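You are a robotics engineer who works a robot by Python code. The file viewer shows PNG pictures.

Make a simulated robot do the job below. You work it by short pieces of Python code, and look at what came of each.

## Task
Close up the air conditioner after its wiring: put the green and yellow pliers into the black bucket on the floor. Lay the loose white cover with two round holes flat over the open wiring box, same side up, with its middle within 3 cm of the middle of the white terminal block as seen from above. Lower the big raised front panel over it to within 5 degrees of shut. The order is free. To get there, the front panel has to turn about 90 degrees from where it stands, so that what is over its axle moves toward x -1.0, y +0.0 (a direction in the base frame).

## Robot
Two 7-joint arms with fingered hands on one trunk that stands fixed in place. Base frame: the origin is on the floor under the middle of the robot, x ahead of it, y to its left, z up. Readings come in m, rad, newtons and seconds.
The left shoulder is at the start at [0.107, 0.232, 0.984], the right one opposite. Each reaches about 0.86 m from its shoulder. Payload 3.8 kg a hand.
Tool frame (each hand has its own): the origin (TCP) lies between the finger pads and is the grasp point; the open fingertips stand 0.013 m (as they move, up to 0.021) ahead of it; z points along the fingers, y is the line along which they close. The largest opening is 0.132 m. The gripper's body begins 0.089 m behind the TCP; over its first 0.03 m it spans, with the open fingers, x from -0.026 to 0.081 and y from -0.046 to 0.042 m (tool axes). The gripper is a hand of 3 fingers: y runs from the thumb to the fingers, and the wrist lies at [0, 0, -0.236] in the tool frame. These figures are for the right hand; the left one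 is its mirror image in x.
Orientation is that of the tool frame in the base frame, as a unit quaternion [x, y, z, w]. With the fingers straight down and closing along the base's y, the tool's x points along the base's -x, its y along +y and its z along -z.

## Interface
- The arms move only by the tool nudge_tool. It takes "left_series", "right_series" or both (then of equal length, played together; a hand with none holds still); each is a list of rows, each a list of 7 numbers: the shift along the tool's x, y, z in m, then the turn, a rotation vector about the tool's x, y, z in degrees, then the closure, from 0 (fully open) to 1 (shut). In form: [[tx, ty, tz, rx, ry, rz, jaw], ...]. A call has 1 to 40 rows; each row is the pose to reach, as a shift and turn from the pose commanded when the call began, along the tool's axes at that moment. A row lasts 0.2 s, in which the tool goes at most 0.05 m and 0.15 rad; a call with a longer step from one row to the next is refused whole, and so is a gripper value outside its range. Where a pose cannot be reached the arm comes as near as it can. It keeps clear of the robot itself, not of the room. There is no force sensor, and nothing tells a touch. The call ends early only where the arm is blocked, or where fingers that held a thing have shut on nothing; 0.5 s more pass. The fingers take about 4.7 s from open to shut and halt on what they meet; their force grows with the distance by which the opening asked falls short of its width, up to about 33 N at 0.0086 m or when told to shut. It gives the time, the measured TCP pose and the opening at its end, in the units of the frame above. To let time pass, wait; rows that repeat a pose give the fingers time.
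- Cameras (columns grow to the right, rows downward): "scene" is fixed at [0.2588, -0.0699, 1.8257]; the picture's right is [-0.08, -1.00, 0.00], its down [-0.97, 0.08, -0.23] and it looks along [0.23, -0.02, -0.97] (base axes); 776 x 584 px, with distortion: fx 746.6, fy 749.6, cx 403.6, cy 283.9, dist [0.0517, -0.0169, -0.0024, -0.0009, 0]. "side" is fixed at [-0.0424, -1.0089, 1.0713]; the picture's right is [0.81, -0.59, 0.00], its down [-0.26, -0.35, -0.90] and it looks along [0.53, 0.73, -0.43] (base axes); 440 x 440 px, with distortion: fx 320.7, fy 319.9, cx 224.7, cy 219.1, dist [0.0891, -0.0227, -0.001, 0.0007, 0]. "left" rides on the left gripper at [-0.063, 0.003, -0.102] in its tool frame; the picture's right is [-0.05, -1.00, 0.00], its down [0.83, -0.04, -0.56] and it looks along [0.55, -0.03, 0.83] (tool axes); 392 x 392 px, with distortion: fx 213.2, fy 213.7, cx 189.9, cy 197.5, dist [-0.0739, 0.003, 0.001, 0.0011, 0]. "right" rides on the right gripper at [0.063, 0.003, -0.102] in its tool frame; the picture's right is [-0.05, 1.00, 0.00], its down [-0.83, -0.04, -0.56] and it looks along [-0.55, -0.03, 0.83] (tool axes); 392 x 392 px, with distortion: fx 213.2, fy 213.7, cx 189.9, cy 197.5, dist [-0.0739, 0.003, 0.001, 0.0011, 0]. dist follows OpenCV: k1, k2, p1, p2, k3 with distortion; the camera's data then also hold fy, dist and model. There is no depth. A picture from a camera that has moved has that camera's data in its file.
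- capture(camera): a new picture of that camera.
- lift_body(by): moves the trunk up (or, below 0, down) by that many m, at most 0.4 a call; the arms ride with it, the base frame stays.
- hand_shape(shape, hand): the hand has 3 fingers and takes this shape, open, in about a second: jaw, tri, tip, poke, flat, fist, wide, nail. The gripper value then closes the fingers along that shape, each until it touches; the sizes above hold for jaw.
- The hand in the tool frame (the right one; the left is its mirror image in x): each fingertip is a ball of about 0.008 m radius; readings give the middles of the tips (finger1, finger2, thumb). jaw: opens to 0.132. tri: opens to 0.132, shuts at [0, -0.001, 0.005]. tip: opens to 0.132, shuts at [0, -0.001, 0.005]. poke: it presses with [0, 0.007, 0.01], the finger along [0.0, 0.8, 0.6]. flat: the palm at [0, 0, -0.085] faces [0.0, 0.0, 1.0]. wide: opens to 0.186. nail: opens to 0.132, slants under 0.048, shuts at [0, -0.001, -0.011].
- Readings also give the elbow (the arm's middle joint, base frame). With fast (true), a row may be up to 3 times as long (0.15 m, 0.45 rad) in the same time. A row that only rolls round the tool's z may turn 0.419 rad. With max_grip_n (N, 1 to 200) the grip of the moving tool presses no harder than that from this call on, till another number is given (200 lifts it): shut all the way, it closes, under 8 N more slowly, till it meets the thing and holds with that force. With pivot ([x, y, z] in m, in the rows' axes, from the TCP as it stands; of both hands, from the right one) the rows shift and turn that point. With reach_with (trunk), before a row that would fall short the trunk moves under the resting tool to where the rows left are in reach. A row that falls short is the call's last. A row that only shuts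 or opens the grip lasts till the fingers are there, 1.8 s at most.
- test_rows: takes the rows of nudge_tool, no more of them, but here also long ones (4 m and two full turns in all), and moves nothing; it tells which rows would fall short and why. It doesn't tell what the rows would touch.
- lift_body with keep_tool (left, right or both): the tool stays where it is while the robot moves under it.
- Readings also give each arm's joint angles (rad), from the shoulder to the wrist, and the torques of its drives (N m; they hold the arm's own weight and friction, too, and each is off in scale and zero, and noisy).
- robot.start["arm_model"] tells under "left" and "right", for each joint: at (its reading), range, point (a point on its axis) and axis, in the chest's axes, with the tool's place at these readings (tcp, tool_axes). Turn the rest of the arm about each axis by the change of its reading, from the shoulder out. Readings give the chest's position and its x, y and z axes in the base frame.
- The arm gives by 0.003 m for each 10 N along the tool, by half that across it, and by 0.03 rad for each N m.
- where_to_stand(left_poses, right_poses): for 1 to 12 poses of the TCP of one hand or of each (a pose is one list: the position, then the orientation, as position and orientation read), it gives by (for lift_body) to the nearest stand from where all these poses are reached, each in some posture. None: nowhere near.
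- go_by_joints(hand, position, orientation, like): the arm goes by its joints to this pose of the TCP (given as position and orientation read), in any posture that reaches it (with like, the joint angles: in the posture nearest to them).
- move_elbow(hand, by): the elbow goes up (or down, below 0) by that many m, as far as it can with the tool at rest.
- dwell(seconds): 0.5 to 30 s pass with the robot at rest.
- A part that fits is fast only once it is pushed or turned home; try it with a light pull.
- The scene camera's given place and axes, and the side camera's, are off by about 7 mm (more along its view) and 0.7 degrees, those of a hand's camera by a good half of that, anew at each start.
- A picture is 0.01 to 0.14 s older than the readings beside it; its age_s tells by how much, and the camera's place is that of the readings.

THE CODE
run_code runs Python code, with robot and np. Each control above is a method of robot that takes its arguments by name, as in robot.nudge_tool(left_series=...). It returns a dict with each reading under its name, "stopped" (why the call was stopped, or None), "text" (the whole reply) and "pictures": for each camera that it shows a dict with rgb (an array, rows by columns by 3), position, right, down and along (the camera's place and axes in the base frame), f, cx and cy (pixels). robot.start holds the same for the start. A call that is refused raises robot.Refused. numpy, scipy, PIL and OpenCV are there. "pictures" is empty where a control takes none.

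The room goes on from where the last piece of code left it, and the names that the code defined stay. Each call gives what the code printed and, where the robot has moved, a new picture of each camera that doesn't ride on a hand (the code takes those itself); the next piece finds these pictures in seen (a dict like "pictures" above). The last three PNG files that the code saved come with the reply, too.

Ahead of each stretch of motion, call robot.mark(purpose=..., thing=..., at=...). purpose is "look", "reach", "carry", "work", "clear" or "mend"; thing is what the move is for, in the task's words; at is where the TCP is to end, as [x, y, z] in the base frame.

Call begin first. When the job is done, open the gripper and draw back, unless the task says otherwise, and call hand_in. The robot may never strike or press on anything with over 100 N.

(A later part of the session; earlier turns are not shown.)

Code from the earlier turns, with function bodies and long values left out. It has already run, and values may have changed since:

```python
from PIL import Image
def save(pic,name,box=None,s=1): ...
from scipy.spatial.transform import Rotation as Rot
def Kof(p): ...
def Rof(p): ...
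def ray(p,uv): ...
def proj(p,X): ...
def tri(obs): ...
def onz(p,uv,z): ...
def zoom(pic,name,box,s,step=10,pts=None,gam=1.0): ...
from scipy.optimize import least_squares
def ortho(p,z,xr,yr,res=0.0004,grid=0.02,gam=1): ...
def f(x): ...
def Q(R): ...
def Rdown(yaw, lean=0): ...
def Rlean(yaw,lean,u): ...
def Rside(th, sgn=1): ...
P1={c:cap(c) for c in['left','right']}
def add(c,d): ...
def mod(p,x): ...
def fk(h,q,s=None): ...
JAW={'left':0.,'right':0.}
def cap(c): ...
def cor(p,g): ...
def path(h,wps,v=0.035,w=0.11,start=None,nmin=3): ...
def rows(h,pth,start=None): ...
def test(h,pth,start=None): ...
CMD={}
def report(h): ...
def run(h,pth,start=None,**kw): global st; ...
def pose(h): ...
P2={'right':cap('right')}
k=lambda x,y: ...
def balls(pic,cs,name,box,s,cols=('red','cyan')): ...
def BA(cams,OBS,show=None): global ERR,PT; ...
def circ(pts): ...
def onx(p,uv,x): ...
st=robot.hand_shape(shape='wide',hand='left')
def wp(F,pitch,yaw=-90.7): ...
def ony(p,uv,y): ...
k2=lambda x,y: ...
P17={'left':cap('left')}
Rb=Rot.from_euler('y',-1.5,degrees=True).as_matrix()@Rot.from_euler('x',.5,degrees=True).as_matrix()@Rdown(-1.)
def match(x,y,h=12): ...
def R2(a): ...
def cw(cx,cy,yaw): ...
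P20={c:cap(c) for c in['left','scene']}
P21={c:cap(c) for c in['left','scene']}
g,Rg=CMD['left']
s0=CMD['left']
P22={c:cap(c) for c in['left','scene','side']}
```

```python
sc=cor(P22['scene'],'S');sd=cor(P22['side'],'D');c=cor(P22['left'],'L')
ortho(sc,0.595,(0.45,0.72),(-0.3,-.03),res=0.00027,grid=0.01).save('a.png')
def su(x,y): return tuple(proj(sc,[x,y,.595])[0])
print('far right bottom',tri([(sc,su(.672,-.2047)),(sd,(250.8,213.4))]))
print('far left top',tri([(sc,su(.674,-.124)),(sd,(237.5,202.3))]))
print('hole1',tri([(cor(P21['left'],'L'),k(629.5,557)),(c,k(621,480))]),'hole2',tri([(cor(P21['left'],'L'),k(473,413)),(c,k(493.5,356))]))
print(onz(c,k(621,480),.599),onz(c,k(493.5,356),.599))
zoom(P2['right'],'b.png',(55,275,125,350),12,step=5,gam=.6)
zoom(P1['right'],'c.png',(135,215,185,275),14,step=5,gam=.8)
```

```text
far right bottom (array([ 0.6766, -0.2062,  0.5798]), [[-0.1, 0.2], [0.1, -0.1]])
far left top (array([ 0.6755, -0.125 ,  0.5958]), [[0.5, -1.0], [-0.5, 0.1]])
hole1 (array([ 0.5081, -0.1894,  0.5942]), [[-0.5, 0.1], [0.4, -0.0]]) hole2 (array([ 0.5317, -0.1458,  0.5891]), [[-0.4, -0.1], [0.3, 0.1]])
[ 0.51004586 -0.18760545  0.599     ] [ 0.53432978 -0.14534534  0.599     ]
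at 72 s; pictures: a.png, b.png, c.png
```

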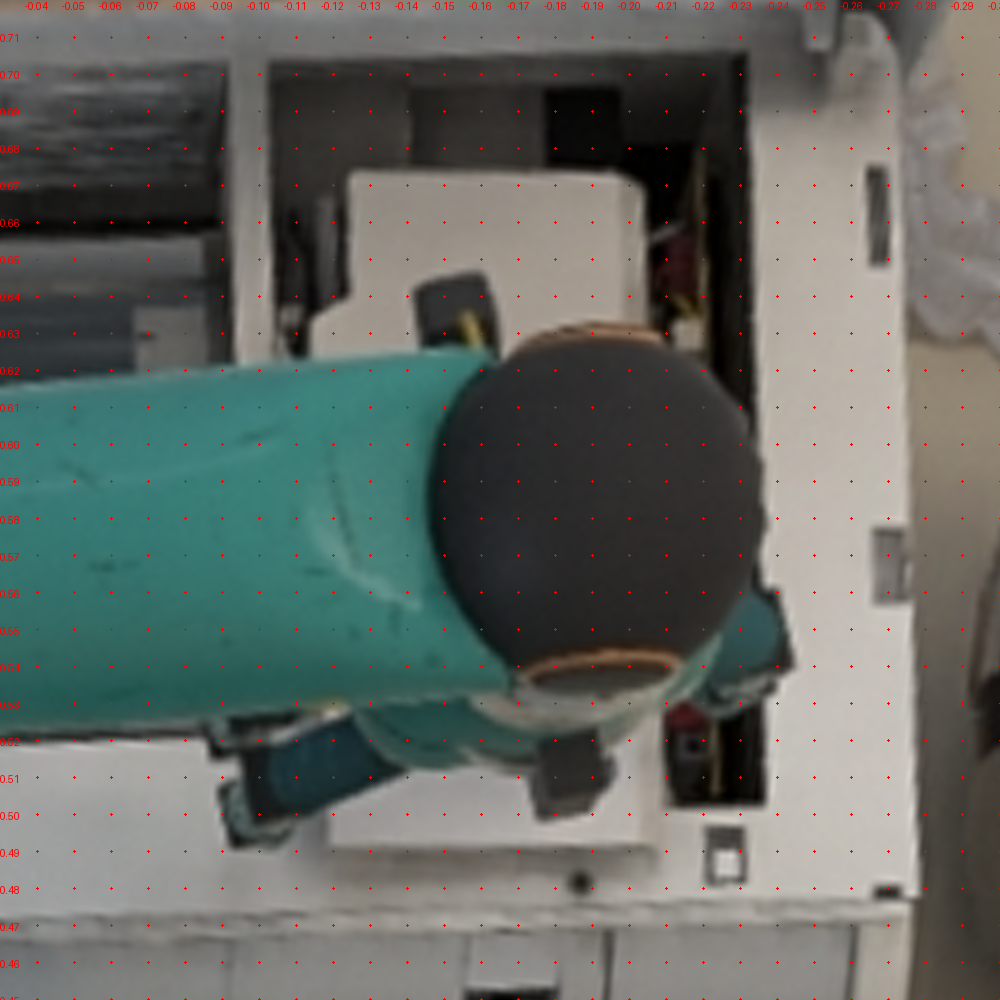

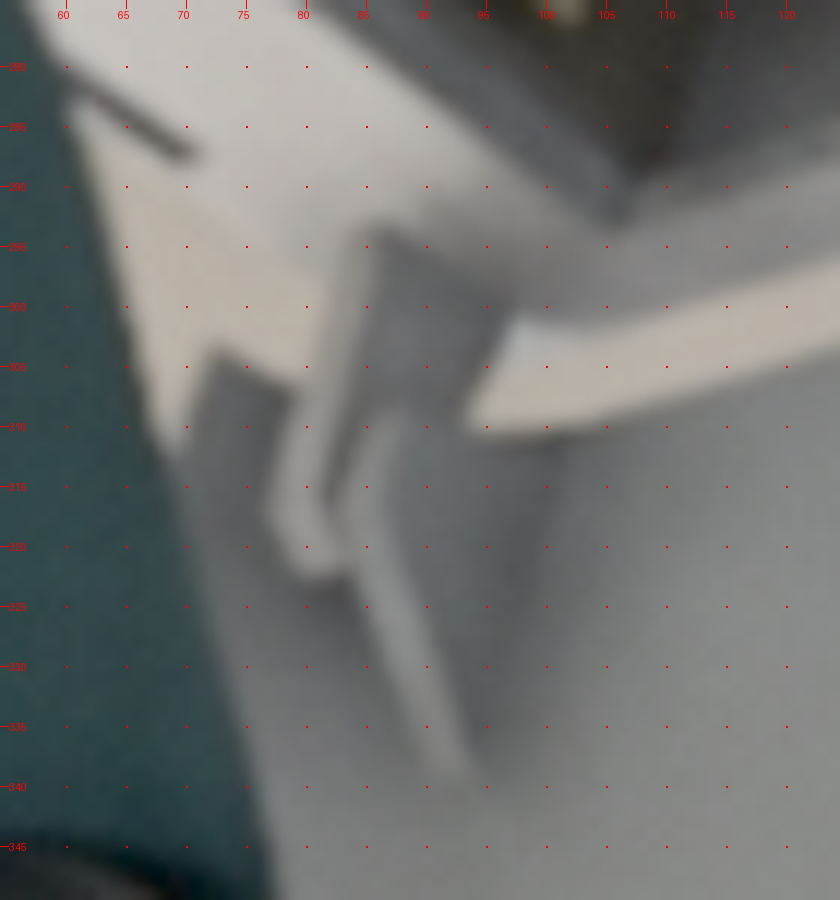

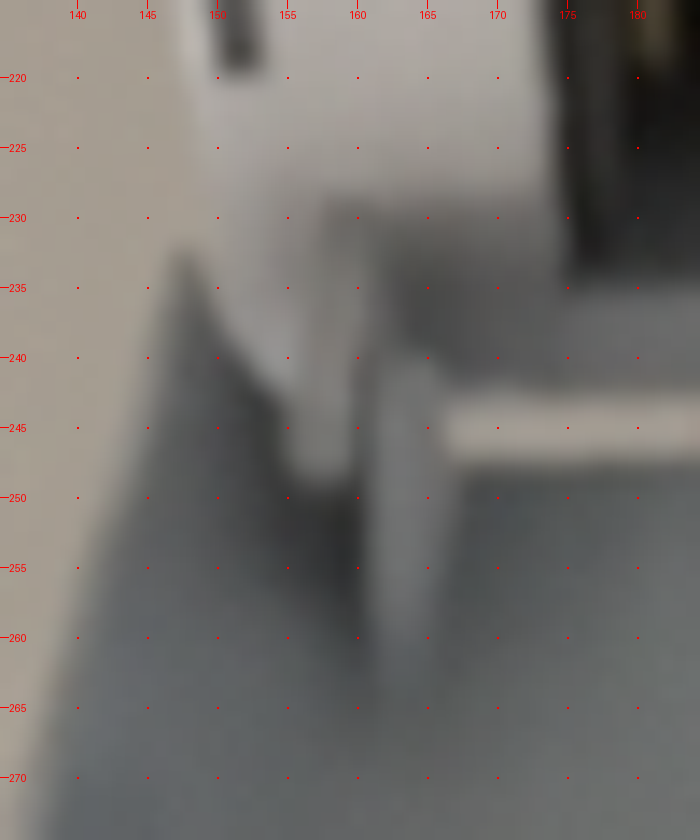

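```python
zoom(P22['scene'],'a.png',(400,195,500,335),8,step=5)
zoom(P22['left'],'b.png',(110,100,290,230),6,gam=3)
zoom(P21['scene'],'c.png',(400,195,500,335),8,step=5)
```

```text
at 72 s; pictures: a.png, b.png, c.png
```

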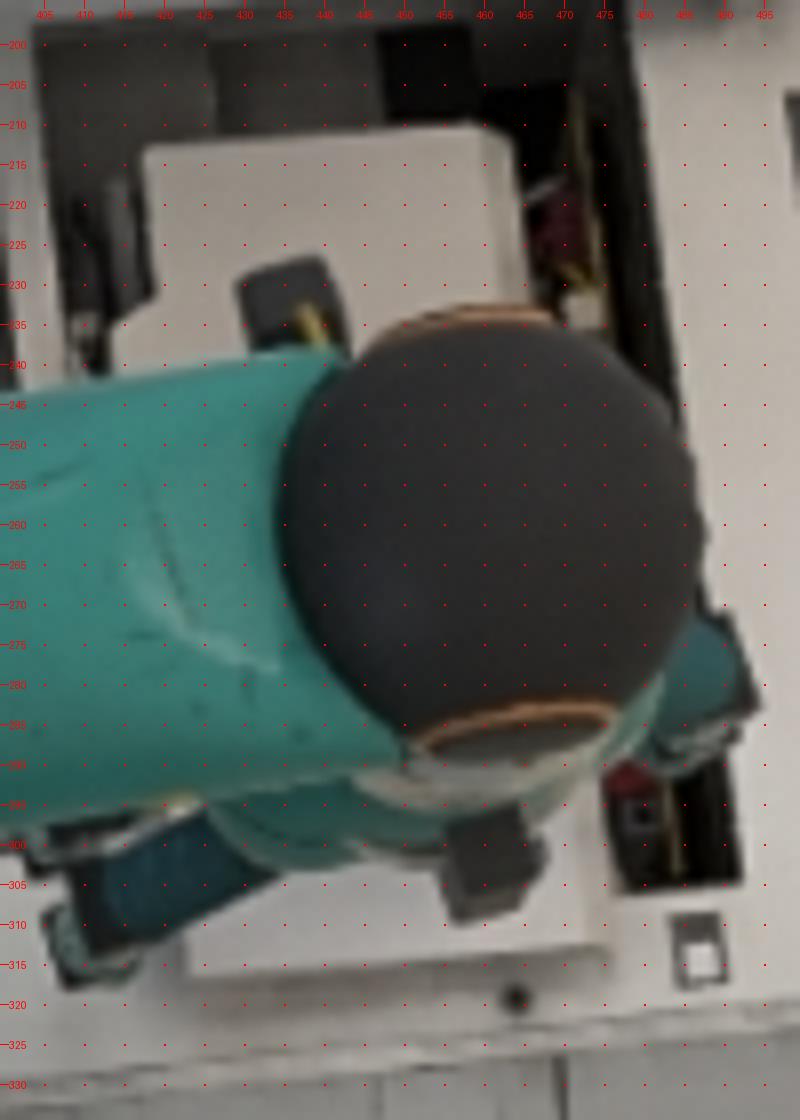

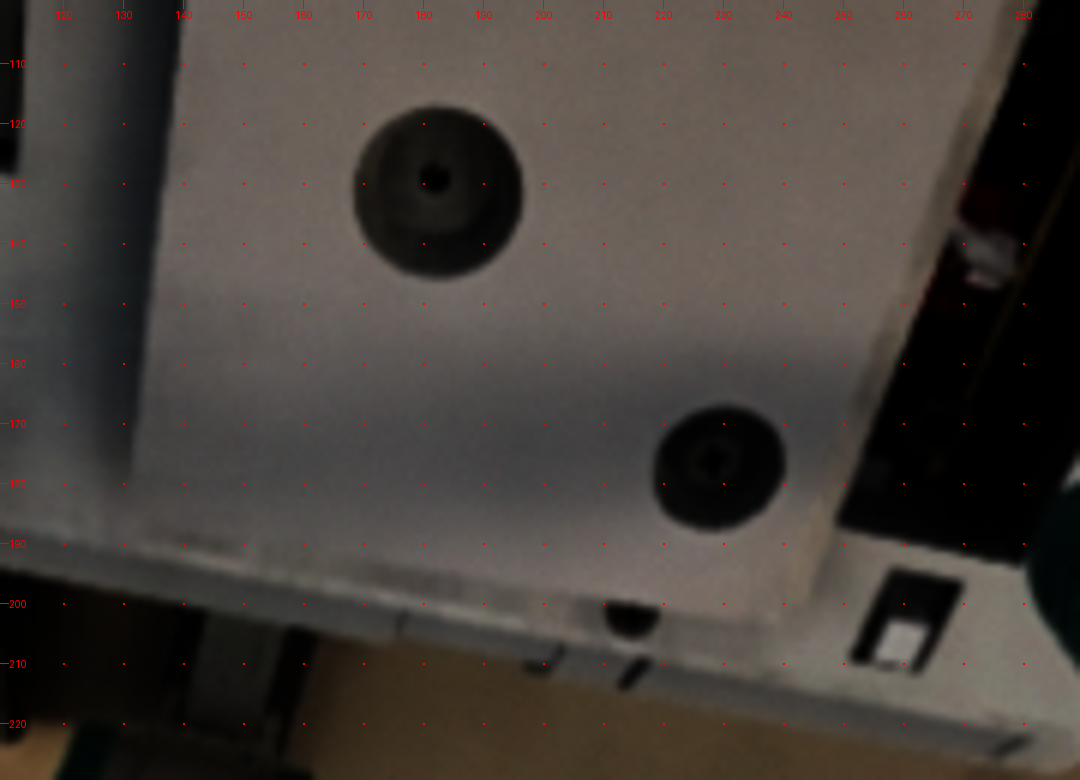

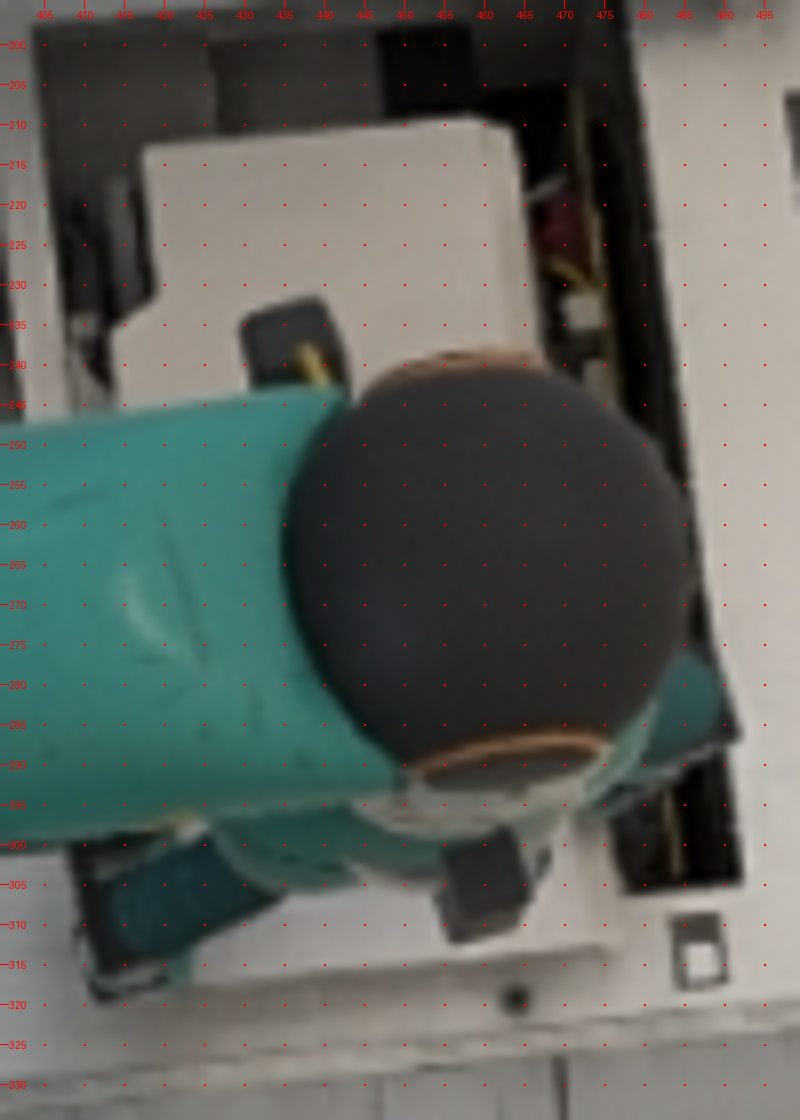

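```python
M={'h1':(-.0712,-.0234,0),'h2':(-.0456,.0175,0),'nl':(-.0916,.0466,0),'nr':(-.0916,-.0375,0),'fr':(.0916,-.0372,0),'frb':(.0916,-.0468,-.0095),'notch':(.0513,.047,0),'notch2':(.0586,.0354,0),'fl':(.0916,.0354,0)}
def fitcover(pts,lines):
    def T(x,X): return Rot.from_rotvec(x[3:6]).apply(X)+x[:3]
    def f(x):
        r=list(x[6:8]/.0015)
        off=lambda cam: np.r_[x[6:8],0] if cam['f']<250 else 0
        for cam,n,uv,s in pts: r+=list((proj(cam,T(x,M[n])+off(cam))[0]-uv)/s)
        for cam,(y,z),uv in lines:
            o,d=ray(cam,uv);a=T(x,(0,y,z))+off(cam);e=Rot.from_rotvec(x[3:6]).apply([1,0,0]);n=np.cross(d,e);r.append((a-o)@n/np.linalg.norm(n)/.0004)
        return r
    s=least_squares(f,[.58,-.16,.599,0,0,0,0,0]);x=s.x
    print('top middle',x[:3].round(4),'rot deg',np.degrees(x[3:6]).round(2),'off',x[6:].round(4),'rms',np.sqrt(np.mean(s.fun**2)).round(2))
    print({n:T(x,M[n]).round(4).tolist() for n in['nl','nr','fl','fr','frb']});return x
Le=(.0468,0);Re=(-.0468,-.0095)
x22=fitcover([(c,'h1',(229.3,177.3),.6),(c,'h2',(182.4,131.6),.6),(c,'nr',(238,202.5),1.2),(sc,'fl',(417.3,212.8),.4),(sc,'fr',(458.5,209.7),.5),(sc,'frb',(463.3,211.7),.5),(sc,'nl',(423,316.8),.4),(sc,'notch2',(419,231.5),.5),(sd,'frb',(250.8,213.4),.6),(sd,'fl',(237.5,202.3),.6)],
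 [(c,Le,k(415,0)),(c,Le,(139.6,100)),(c,Le,(131.7,175)),(c,Re,k(857,0)),(c,Re,(281.5,100)),(c,Re,(248.5,187))])
c1=cor(P21['left'],'L')
x21=fitcover([(c1,'h1',k(629.5,557),.6),(c1,'h2',k(473,413),.6),(sc,'fl',(417.3,212.8),.4),(sc,'fr',(458.5,209),.5),(sc,'frb',(463.5,210.6),.5),(sc,'notch2',(419,231.5),.5)],
 [(c1,Le,k(355,0)),(c1,Le,k(320,400)),(c1,Re,k(944,0)),(c1,Re,k(748,470))])
```

```text
top middle [ 0.5827 -0.162   0.5977] rot deg [5.66 3.08 1.74] off [-0.0017  0.0009] rms 0.78
{'nl': [0.4899, -0.1186, 0.6071], 'nr': [0.4923, -0.2023, 0.5987], 'fl': [0.6731, -0.1237, 0.5964], 'fr': [0.6751, -0.196, 0.5892], 'frb': [0.6749, -0.2046, 0.5788]}
top middle [ 0.5828 -0.1621  0.5982] rot deg [2.16 1.97 1.91] off [-0.0008  0.0003] rms 0.38
{'nl': [0.4898, -0.1187, 0.603], 'nr': [0.4925, -0.2027, 0.5998], 'fl': [0.6731, -0.1236, 0.5964], 'fr': [0.6755, -0.1961, 0.5937], 'frb': [0.6755, -0.2054, 0.5838]}
at 72 s; pictures: none, as the robot has not moved
```

```python
def RR(yaw,pitch,roll): return Rot.from_euler('z',yaw,degrees=True).as_matrix()@Rot.from_euler('y',pitch,degrees=True).as_matrix()@Rot.from_euler('x',roll,degrees=True).as_matrix()@Rdown(0)
robot.mark(purpose='mend',thing='loose white cover',at=[.515,-.191,.6035])
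g=np.array([.512,-.160,.607]);Rg=RR(1.7,1.5,4)
run('left',path('left',[(g,Rg,.45)],v=.012,w=.06)+[(g,Rg,1.)],max_grip_n=8)
zoom(cap('left'),'a.png',(0,0,392,392),2.,step=20)
run('left',path('left',[([.513,-.160,.6037],RR(4.5,-1.5,0),1.)],v=.005,w=.04,start=CMD['left']),start=CMD['left'])
P23={c:cap(c) for c in['left','scene','side']}
zoom(P23['left'],'b.png',(0,0,392,392),2.7,step=20)
ortho(cor(P23['scene'],'S'),0.5895,(0.45,0.72),(-0.3,-.03),res=0.00027,grid=0.01,gam=1.5).save('c.png')
zoom(P23['side'],'d.png',(185,175,275,240),11,step=5)
```

```text
t 75.2 stopped None left [ 0.514  -0.1615  0.6084] open 0.0762 chest [0.1282, 0.0008, 0.7195]
 err [ 0.002  -0.0015  0.0014] [0.03 0.27 0.08]
 tips [[0.5243, -0.1175, 0.6058], [0.5008, -0.1173, 0.6067], [0.5158, -0.2152, 0.601]] [[-0.0117, 0.0434, 0.0053], [0.0118, 0.0443, 0.0052], [-0.0004, -0.0541, 0.0036]]
 q [2.7, 0.293, -1.374, 1.185, -1.292, 1.733, -0.054] tau [14.16, 4.56, 5.12, -0.78, 0.08, -0.05, 0.01] elbow [0.467, 0.1153, 0.8123]
["left joints allow a turn about the tool's z of: [2.967, -3.142]"]
t 76.7 stopped None left [ 0.5126 -0.1595  0.6052] open 0.076 chest [0.1281, 0.0008, 0.7195]
 err [-0.0004  0.0005  0.0015] [ 0.05  0.13 -0.14]
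 tips [[0.5211, -0.1153, 0.6002], [0.4976, -0.1162, 0.5998], [0.5167, -0.2127, 0.6008]] [[-0.0117, 0.0434, 0.0053], [0.0118, 0.0443, 0.0052], [0.0001, -0.0534, 0.0043]]
 q [2.688, 0.358, -1.368, 1.318, -1.335, 1.649, 0.052] tau [14.66, 3.88, 5.73, -1.32, -0.21, -0.66, 0.07] elbow [0.474, 0.138, 0.8096]
["left joints allow a turn about the tool's z of: [2.967, -2.967]"]
at 77 s; pictures: scene, side, b.png, c.png, d.png
```

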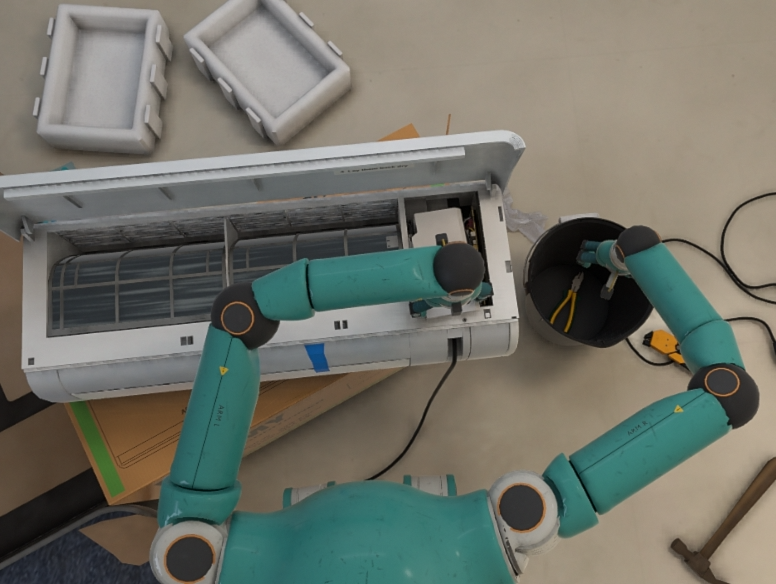

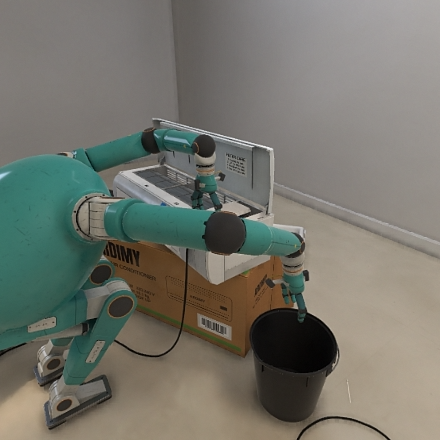

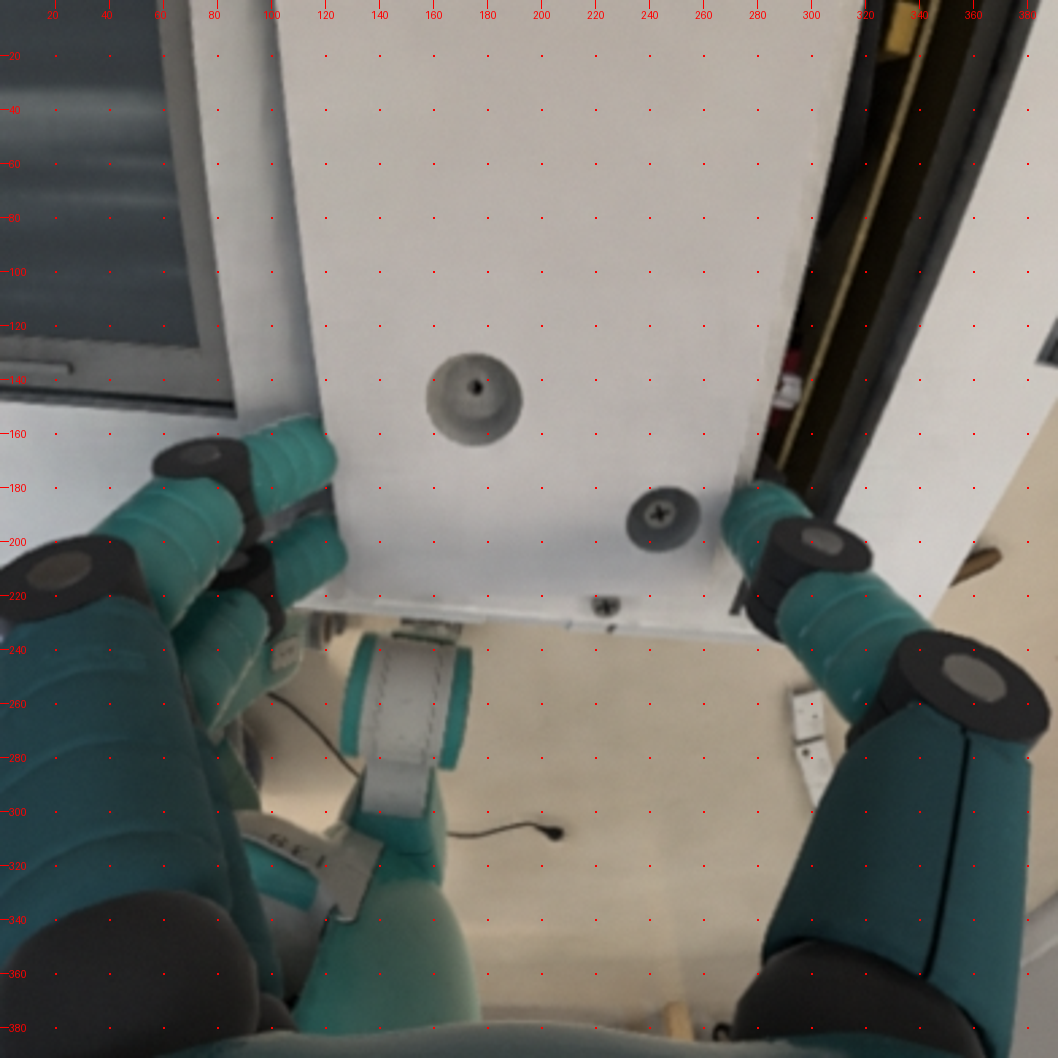

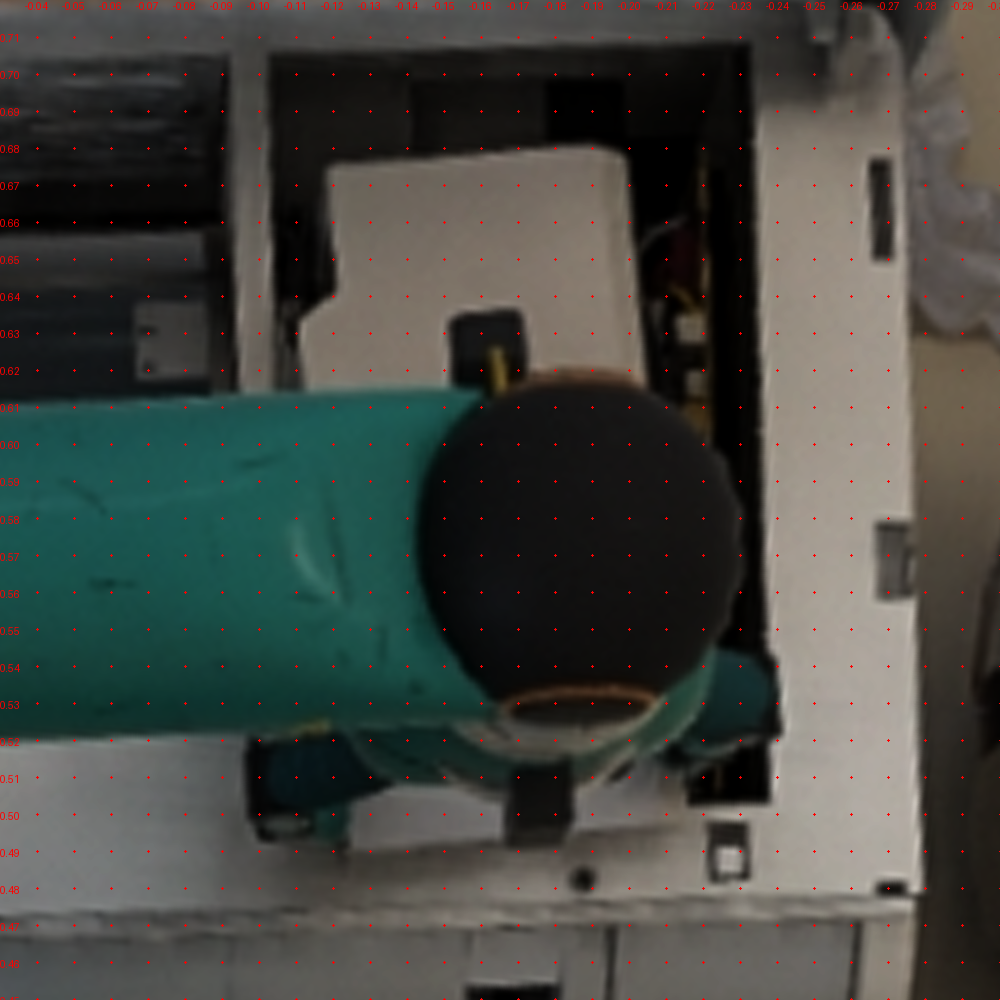

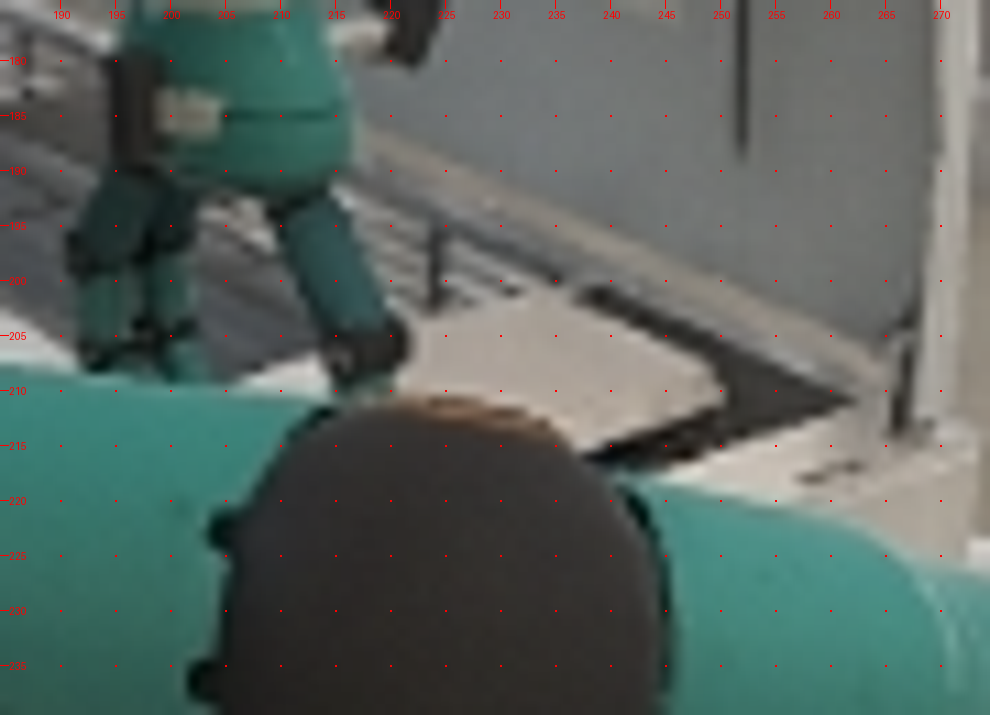

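```python
sc=cor(P23['scene'],'S');sd=cor(P23['side'],'D');c=cor(P23['left'],'L')
def so(px,py,z=.5895): return tuple(proj(sc,[.72-py*.00027,-.03-px*.00027,z])[0])
x23=fitcover([(c,'h1',k(663,519),.6),(c,'h2',k(474,399),.6),(sc,'fl',so(326,167),.4),(sc,'fr',so(593,144),.5),(sc,'frb',so(626,154),.5),(sc,'nl',so(349,851),.5),(sc,'notch2',so(336,293),.5),(sd,'frb',(250.6,211.2),.6),(sd,'fl',(235.5,200.6),.6)],
 [(c,Le,k(277,0)),(c,Le,k(320,380)),(c,Re,k(859,0)),(c,Re,k(765,425))])
print((Rot.from_rotvec(x23[3:6]).apply([[-.0916,-.0468,-.0095],[-.0916,.0468,-.0095]])+x23[:3]).round(4))
ortho(sc,0.5895,(0.465,0.525),(-0.26,-.17),res=0.0001,grid=0.005,gam=2.5).save('a.png')
```

```text
top middle [ 0.584  -0.1614  0.5983] rot deg [2.42 1.2  5.45] off [-0.0011  0.0013] rms 0.71
{'nl': [0.4884, -0.1238, 0.6021], 'nr': [0.4964, -0.2074, 0.5985], 'fl': [0.6718, -0.1175, 0.5981], 'fr': [0.6787, -0.1897, 0.595], 'frb': [0.6794, -0.1988, 0.5851]}
[[ 0.497  -0.2163  0.5886]
 [ 0.4882 -0.1232  0.5926]]
at 77 s; pictures: a.png
```

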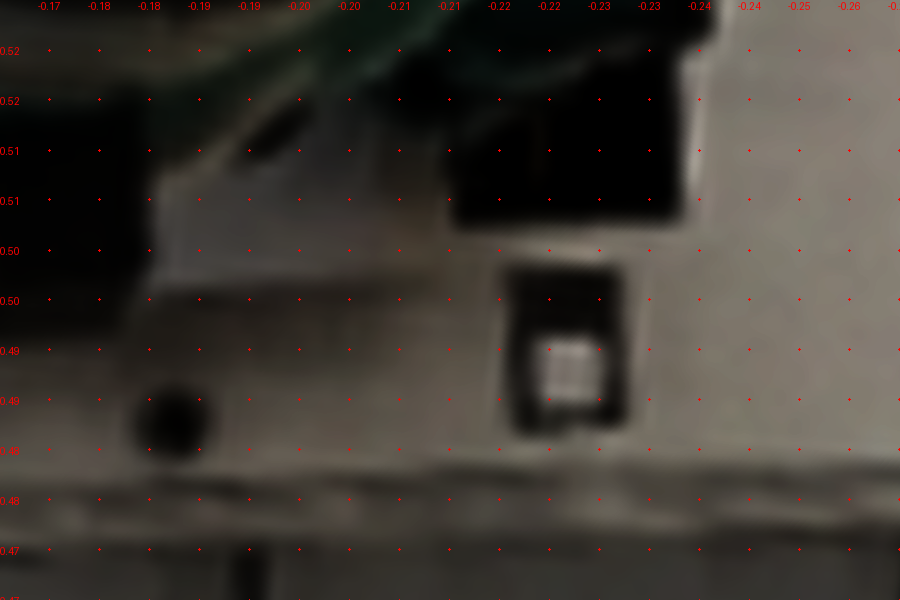

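```python
run('left',path('left',[([.5128,-.168,.6032],RR(4.5,-3,-1.3),1.),([.5128,-.1845,.6032],RR(4.5,-3,-1.3),1.)],v=.006,w=.03,start=CMD['left']),start=CMD['left'])
P24={c:cap(c) for c in['left','scene','side']}
zoom(P24['left'],'b.png',(0,0,392,392),2.7,step=20)
ortho(cor(P24['scene'],'S'),0.5895,(0.45,0.72),(-0.3,-.03),res=0.00027,grid=0.01,gam=1.).save('c.png')
zoom(P24['side'],'d.png',(185,175,275,240),11,step=5)
```

```text
t 78.3 stopped None left [ 0.5159 -0.1747  0.6035] open 0.0882 chest [0.1285, 0.0013, 0.7206]
 err [0.0031 0.0098 0.0003] [ 1.53 -0.1   0.16]
 tips [[0.523, -0.1158, 0.6003], [0.4995, -0.1184, 0.5981], [0.5197, -0.2166, 0.5991]] [[-0.0116, 0.0581, 0.0041], [0.0121, 0.0574, 0.0049], [-0.0002, -0.0421, 0.0043]]
 q [2.712, 0.304, -1.395, 1.258, -1.346, 1.635, 0.047] tau [16.44, -2.81, 9.76, -1.76, -0.14, -6.19, 0.0] elbow [0.4652, 0.1213, 0.8162]
["left joints allow a turn about the tool's z of: [2.967, -2.967]"]
at 78 s; pictures: scene, side, b.png, c.png, d.png
```

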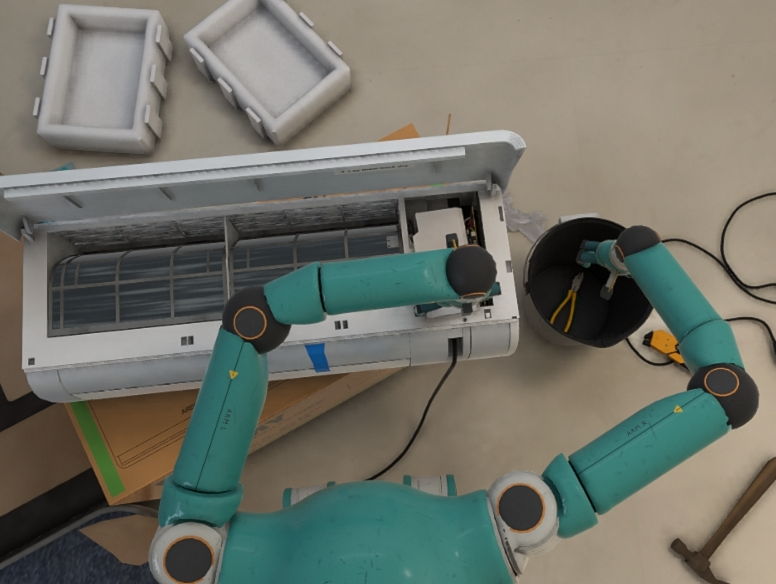

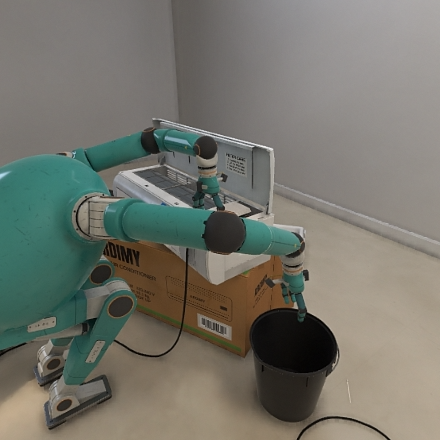

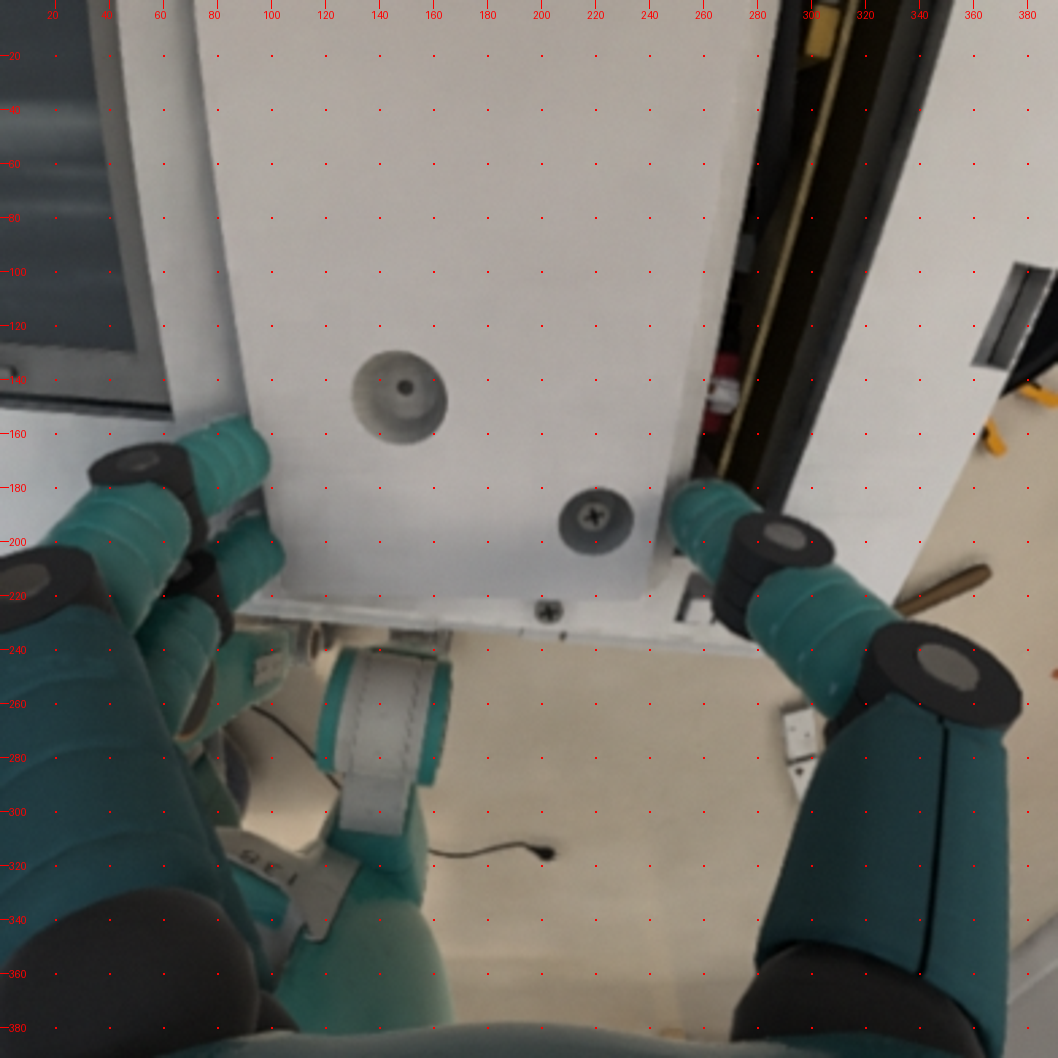

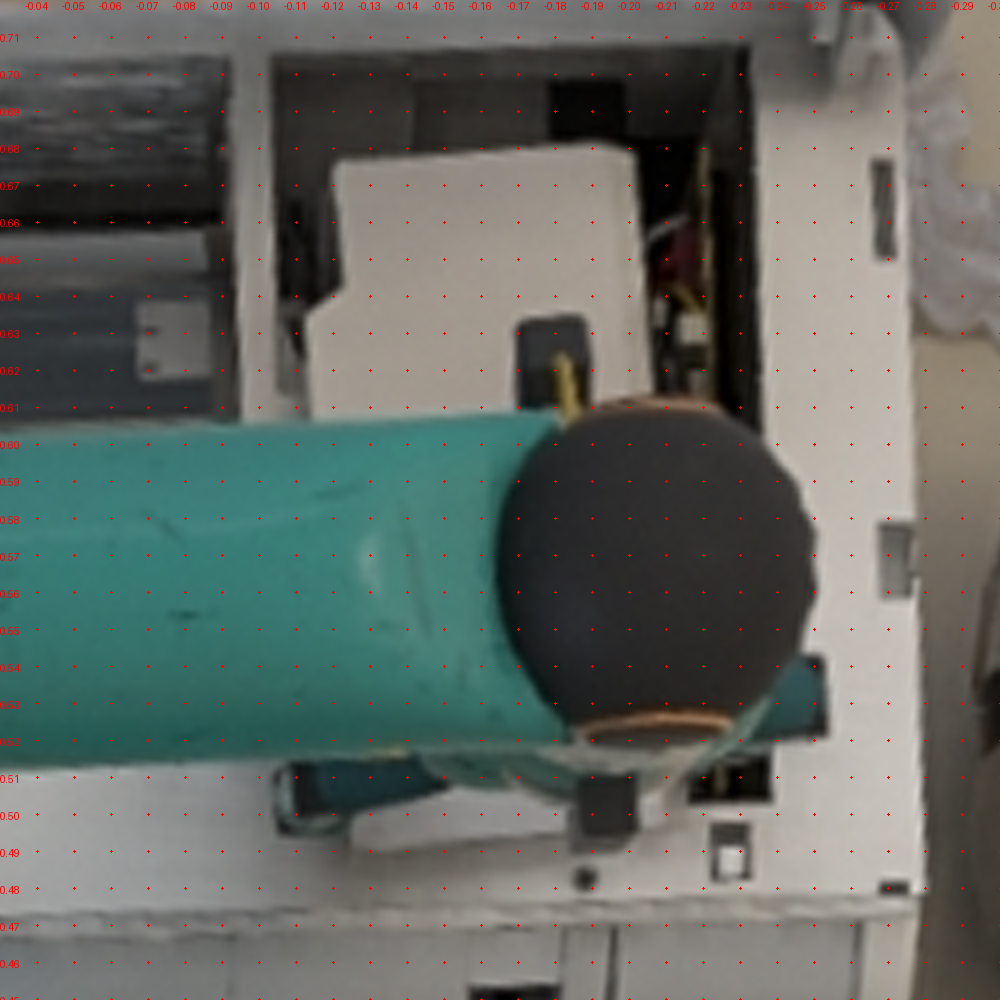

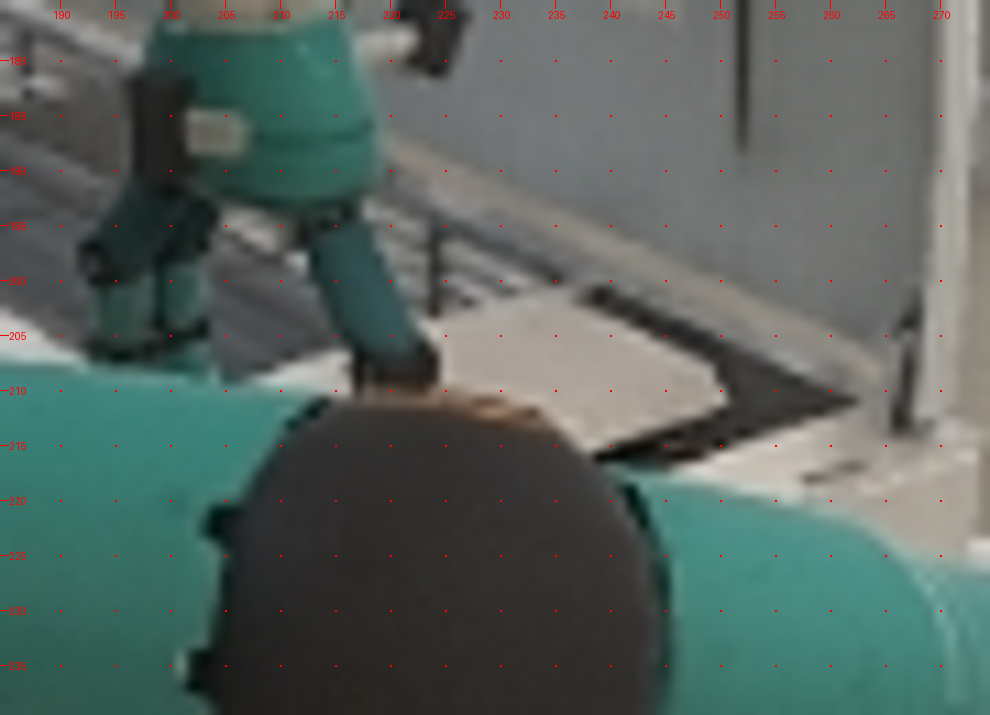

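```python
stb=dict(st)
run('left',path('left',[([.5128,-.1605,.6035],RR(4.5,-3,-1.3),1.)],v=.01,start=CMD['left']),start=CMD['left'])
def jac(h,q,s):
    p0,R0_,_=fk(h,q,s);J=np.zeros((6,7))
    for i in range(7):
        d=np.array(q,float);d[i]+=1e-5;p,R,_=fk(h,d,s);J[:3,i]=(p-p0)/1e-5;J[3:,i]=Rot.from_matrix(R@R0_.T).as_rotvec()/1e-5
    return J
def wrench(h,s,tau0):
    J=jac(h,s[h+'_joint angles'],s);W=1/np.array([.5,.5,.3,.3,.08,.08,.04])
    return -np.linalg.lstsq(J.T*W[:,None],(np.array(s[h+'_joint torques'])-tau0)*W,rcond=None)[0]
tau0=np.array([14.7,4.7,5.2,-1.2,0.05,0.03,0.02])
print('on hand, blocked',wrench('left',stb,tau0).round(2),'now',wrench('left',st,tau0).round(2))
P25={c:cap(c) for c in['left','scene','side']}
zoom(P25['left'],'b.png',(0,0,392,392),2.7,step=20)
zoom(P24['left'],'c.png',(190,160,300,250),9,gam=1.)
zoom(P17['left'],'d.png',(270,40,392,200),6,gam=.7)
```

```text
t 79.6 stopped None left [ 0.5134 -0.1618  0.6053] open 0.078 chest [0.1284, 0.0003, 0.7204]
 err [ 0.0006 -0.0013  0.0018] [ 0.27 -0.04 -0.1 ]
 tips [[0.5221, -0.115, 0.5997], [0.498, -0.1174, 0.598], [0.5163, -0.2117, 0.6016]] [[-0.0119, 0.0461, 0.0054], [0.0123, 0.0456, 0.0058], [0.0011, -0.0499, 0.0045]]
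 q [2.702, 0.372, -1.384, 1.356, -1.346, 1.616, 0.075] tau [13.61, 4.7, 5.24, -0.7, 0.22, 0.07, -0.04] elbow [0.4721, 0.1373, 0.8141]
["left joints allow a turn about the tool's z of: [2.967, -2.967]"]
on hand, blocked [-1.98 27.89  2.02 -0.39 -0.04 -0.  ] now [ 1.49 -2.76  1.43  0.63  0.19  0.09]
at 80 s; pictures: scene, side, b.png, c.png, d.png
```

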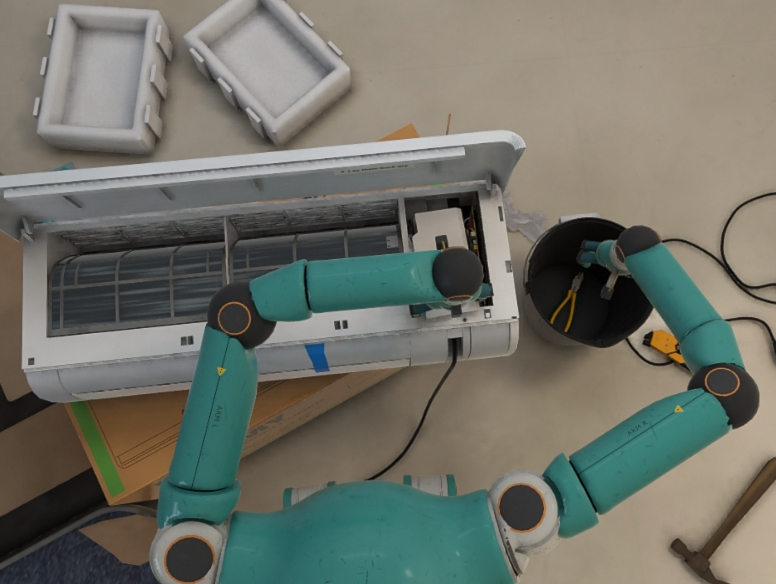

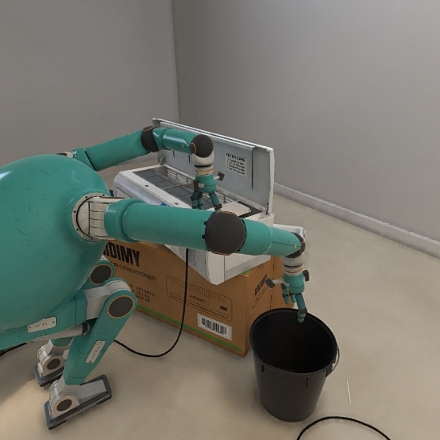

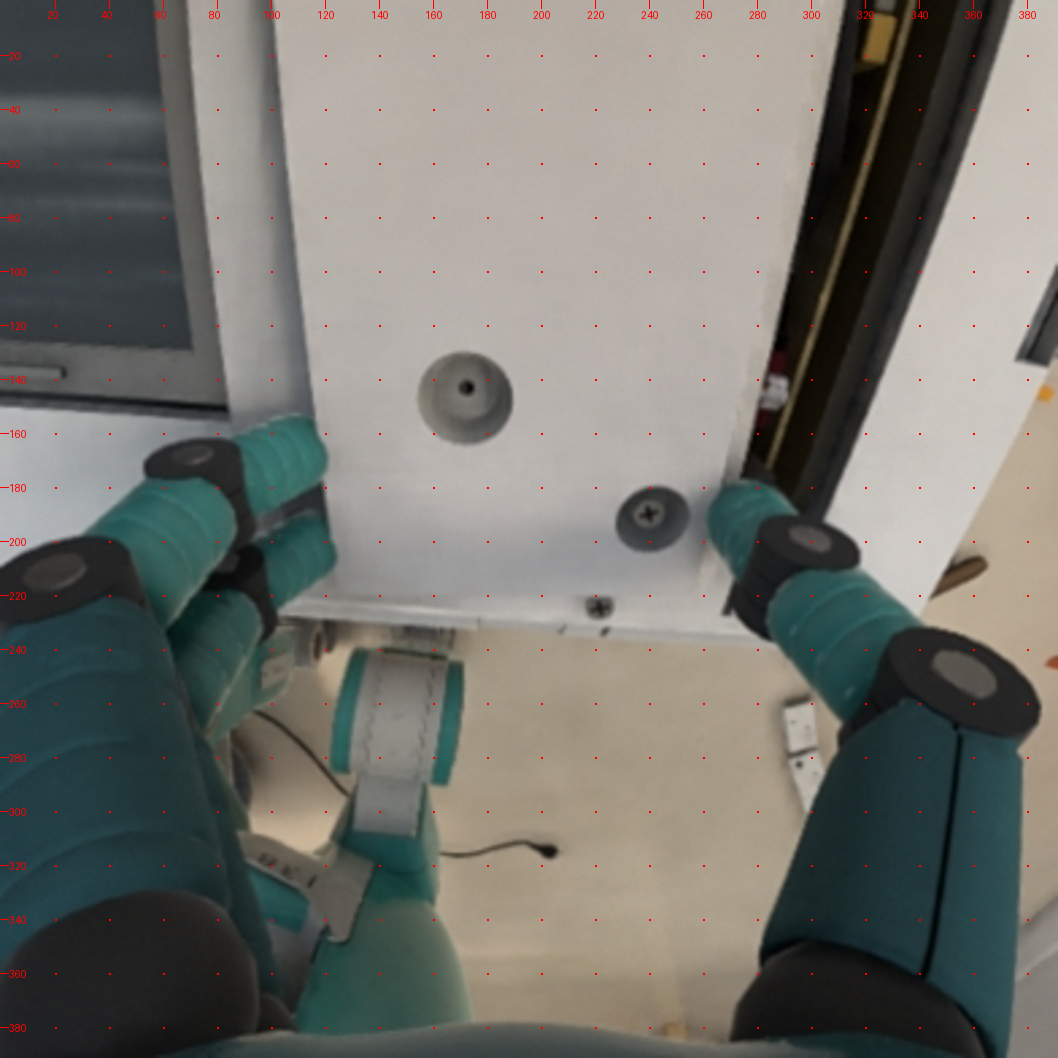

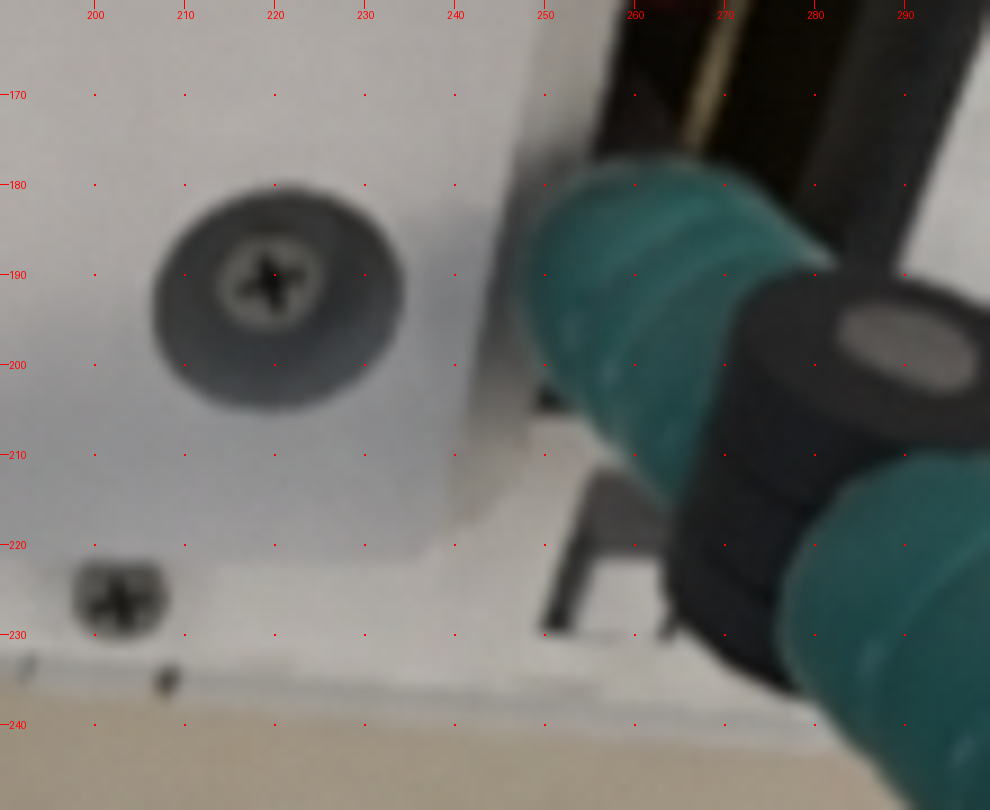

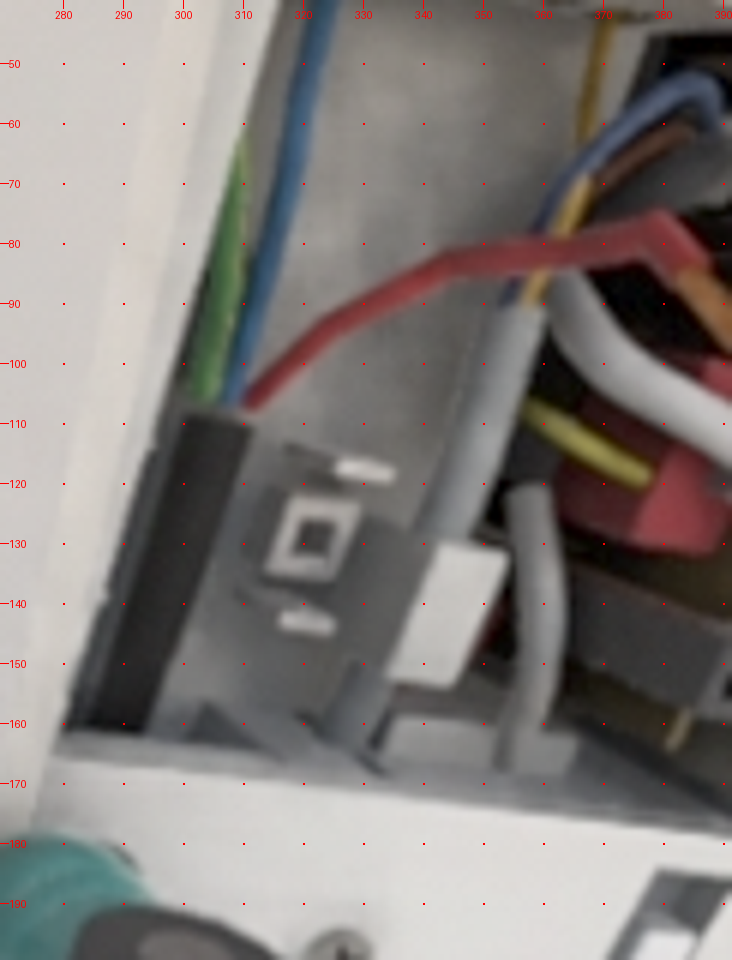

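```python
g=np.array([.5072,-.1560,.6042]);Rg=RR(4.5,-2,-.5)
robot.mark(purpose='mend',thing='loose white cover',at=g.tolist())
run('left',path('left',[(g,Rg,1.)],v=.005,w=.03,start=CMD['left']),start=CMD['left'])
P26={c:cap(c) for c in['left','scene','side']}
robot.mark(purpose='clear',thing='loose white cover',at=[.41,.10,.73])
run('left',[(g,Rg,.46)],start=CMD['left'])
P27={c:cap(c) for c in['left','scene','side']}
def pair(a,b,name):
    im=Image.new('RGB',(a.width+b.width,a.height));im.paste(a,(0,0));im.paste(b,(a.width,0));im.save(name)
def Z(p,box,s): return Image.fromarray(p['rgb']).crop(box).resize((int((box[2]-box[0])*s),int((box[3]-box[1])*s)),Image.BICUBIC)
pair(Z(P26['left'],(0,0,392,392),2),Z(P27['left'],(0,0,392,392),2),'a.png')
pair(*[ortho(cor(p['scene'],'S'),0.595,(0.46,0.70),(-0.26,-.08),res=0.00027,grid=0.01) for p in (P26,P27)],'b.png')
pair(Z(P26['side'],(215,190,270,225),13),Z(P27['side'],(215,190,270,225),13),'c.png')
```

```text
t 80.7 stopped None left [ 0.5074 -0.157   0.6054] open 0.077 chest [0.1284, 0.0003, 0.7204]
 err [ 0.0002 -0.001   0.0012] [-0.04 -0.05  0.09]
 tips [[0.5158, -0.1101, 0.6], [0.4917, -0.1126, 0.5987], [0.5115, -0.2078, 0.6021]] [[-0.0119, 0.0461, 0.0054], [0.0123, 0.0456, 0.0058], [0.0001, -0.0509, 0.0038]]
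 q [2.698, 0.38, -1.379, 1.372, -1.33, 1.625, 0.087] tau [13.77, 4.39, 4.77, -0.77, 0.35, 0.22, 0.0] elbow [0.4741, 0.1412, 0.8143]
["left joints allow a turn about the tool's z of: [2.967, -2.967]"]
t 82.2 stopped None left [ 0.5076 -0.157   0.604 ] open 0.1013 chest [0.1285, 0.0003, 0.7204]
 err [ 0.0004 -0.001  -0.0002] [ 0.3   0.08 -0.01]
 tips [[0.5153, -0.098, 0.5991], [0.4912, -0.0988, 0.5982], [0.5118, -0.2161, 0.6001]] [[-0.0121, 0.0582, 0.0051], [0.012, 0.0593, 0.0052], [0.0006, -0.0592, 0.0041]]
 q [2.698, 0.377, -1.381, 1.368, -1.33, 1.628, 0.086] tau [14.87, 4.92, 6.06, -1.06, -0.06, -0.09, 0.06] elbow [0.4723, 0.1407, 0.8151]
["left joints allow a turn about the tool's z of: [2.967, -2.967]"]
at 82 s; pictures: scene, side, a.png, b.png, c.png
```

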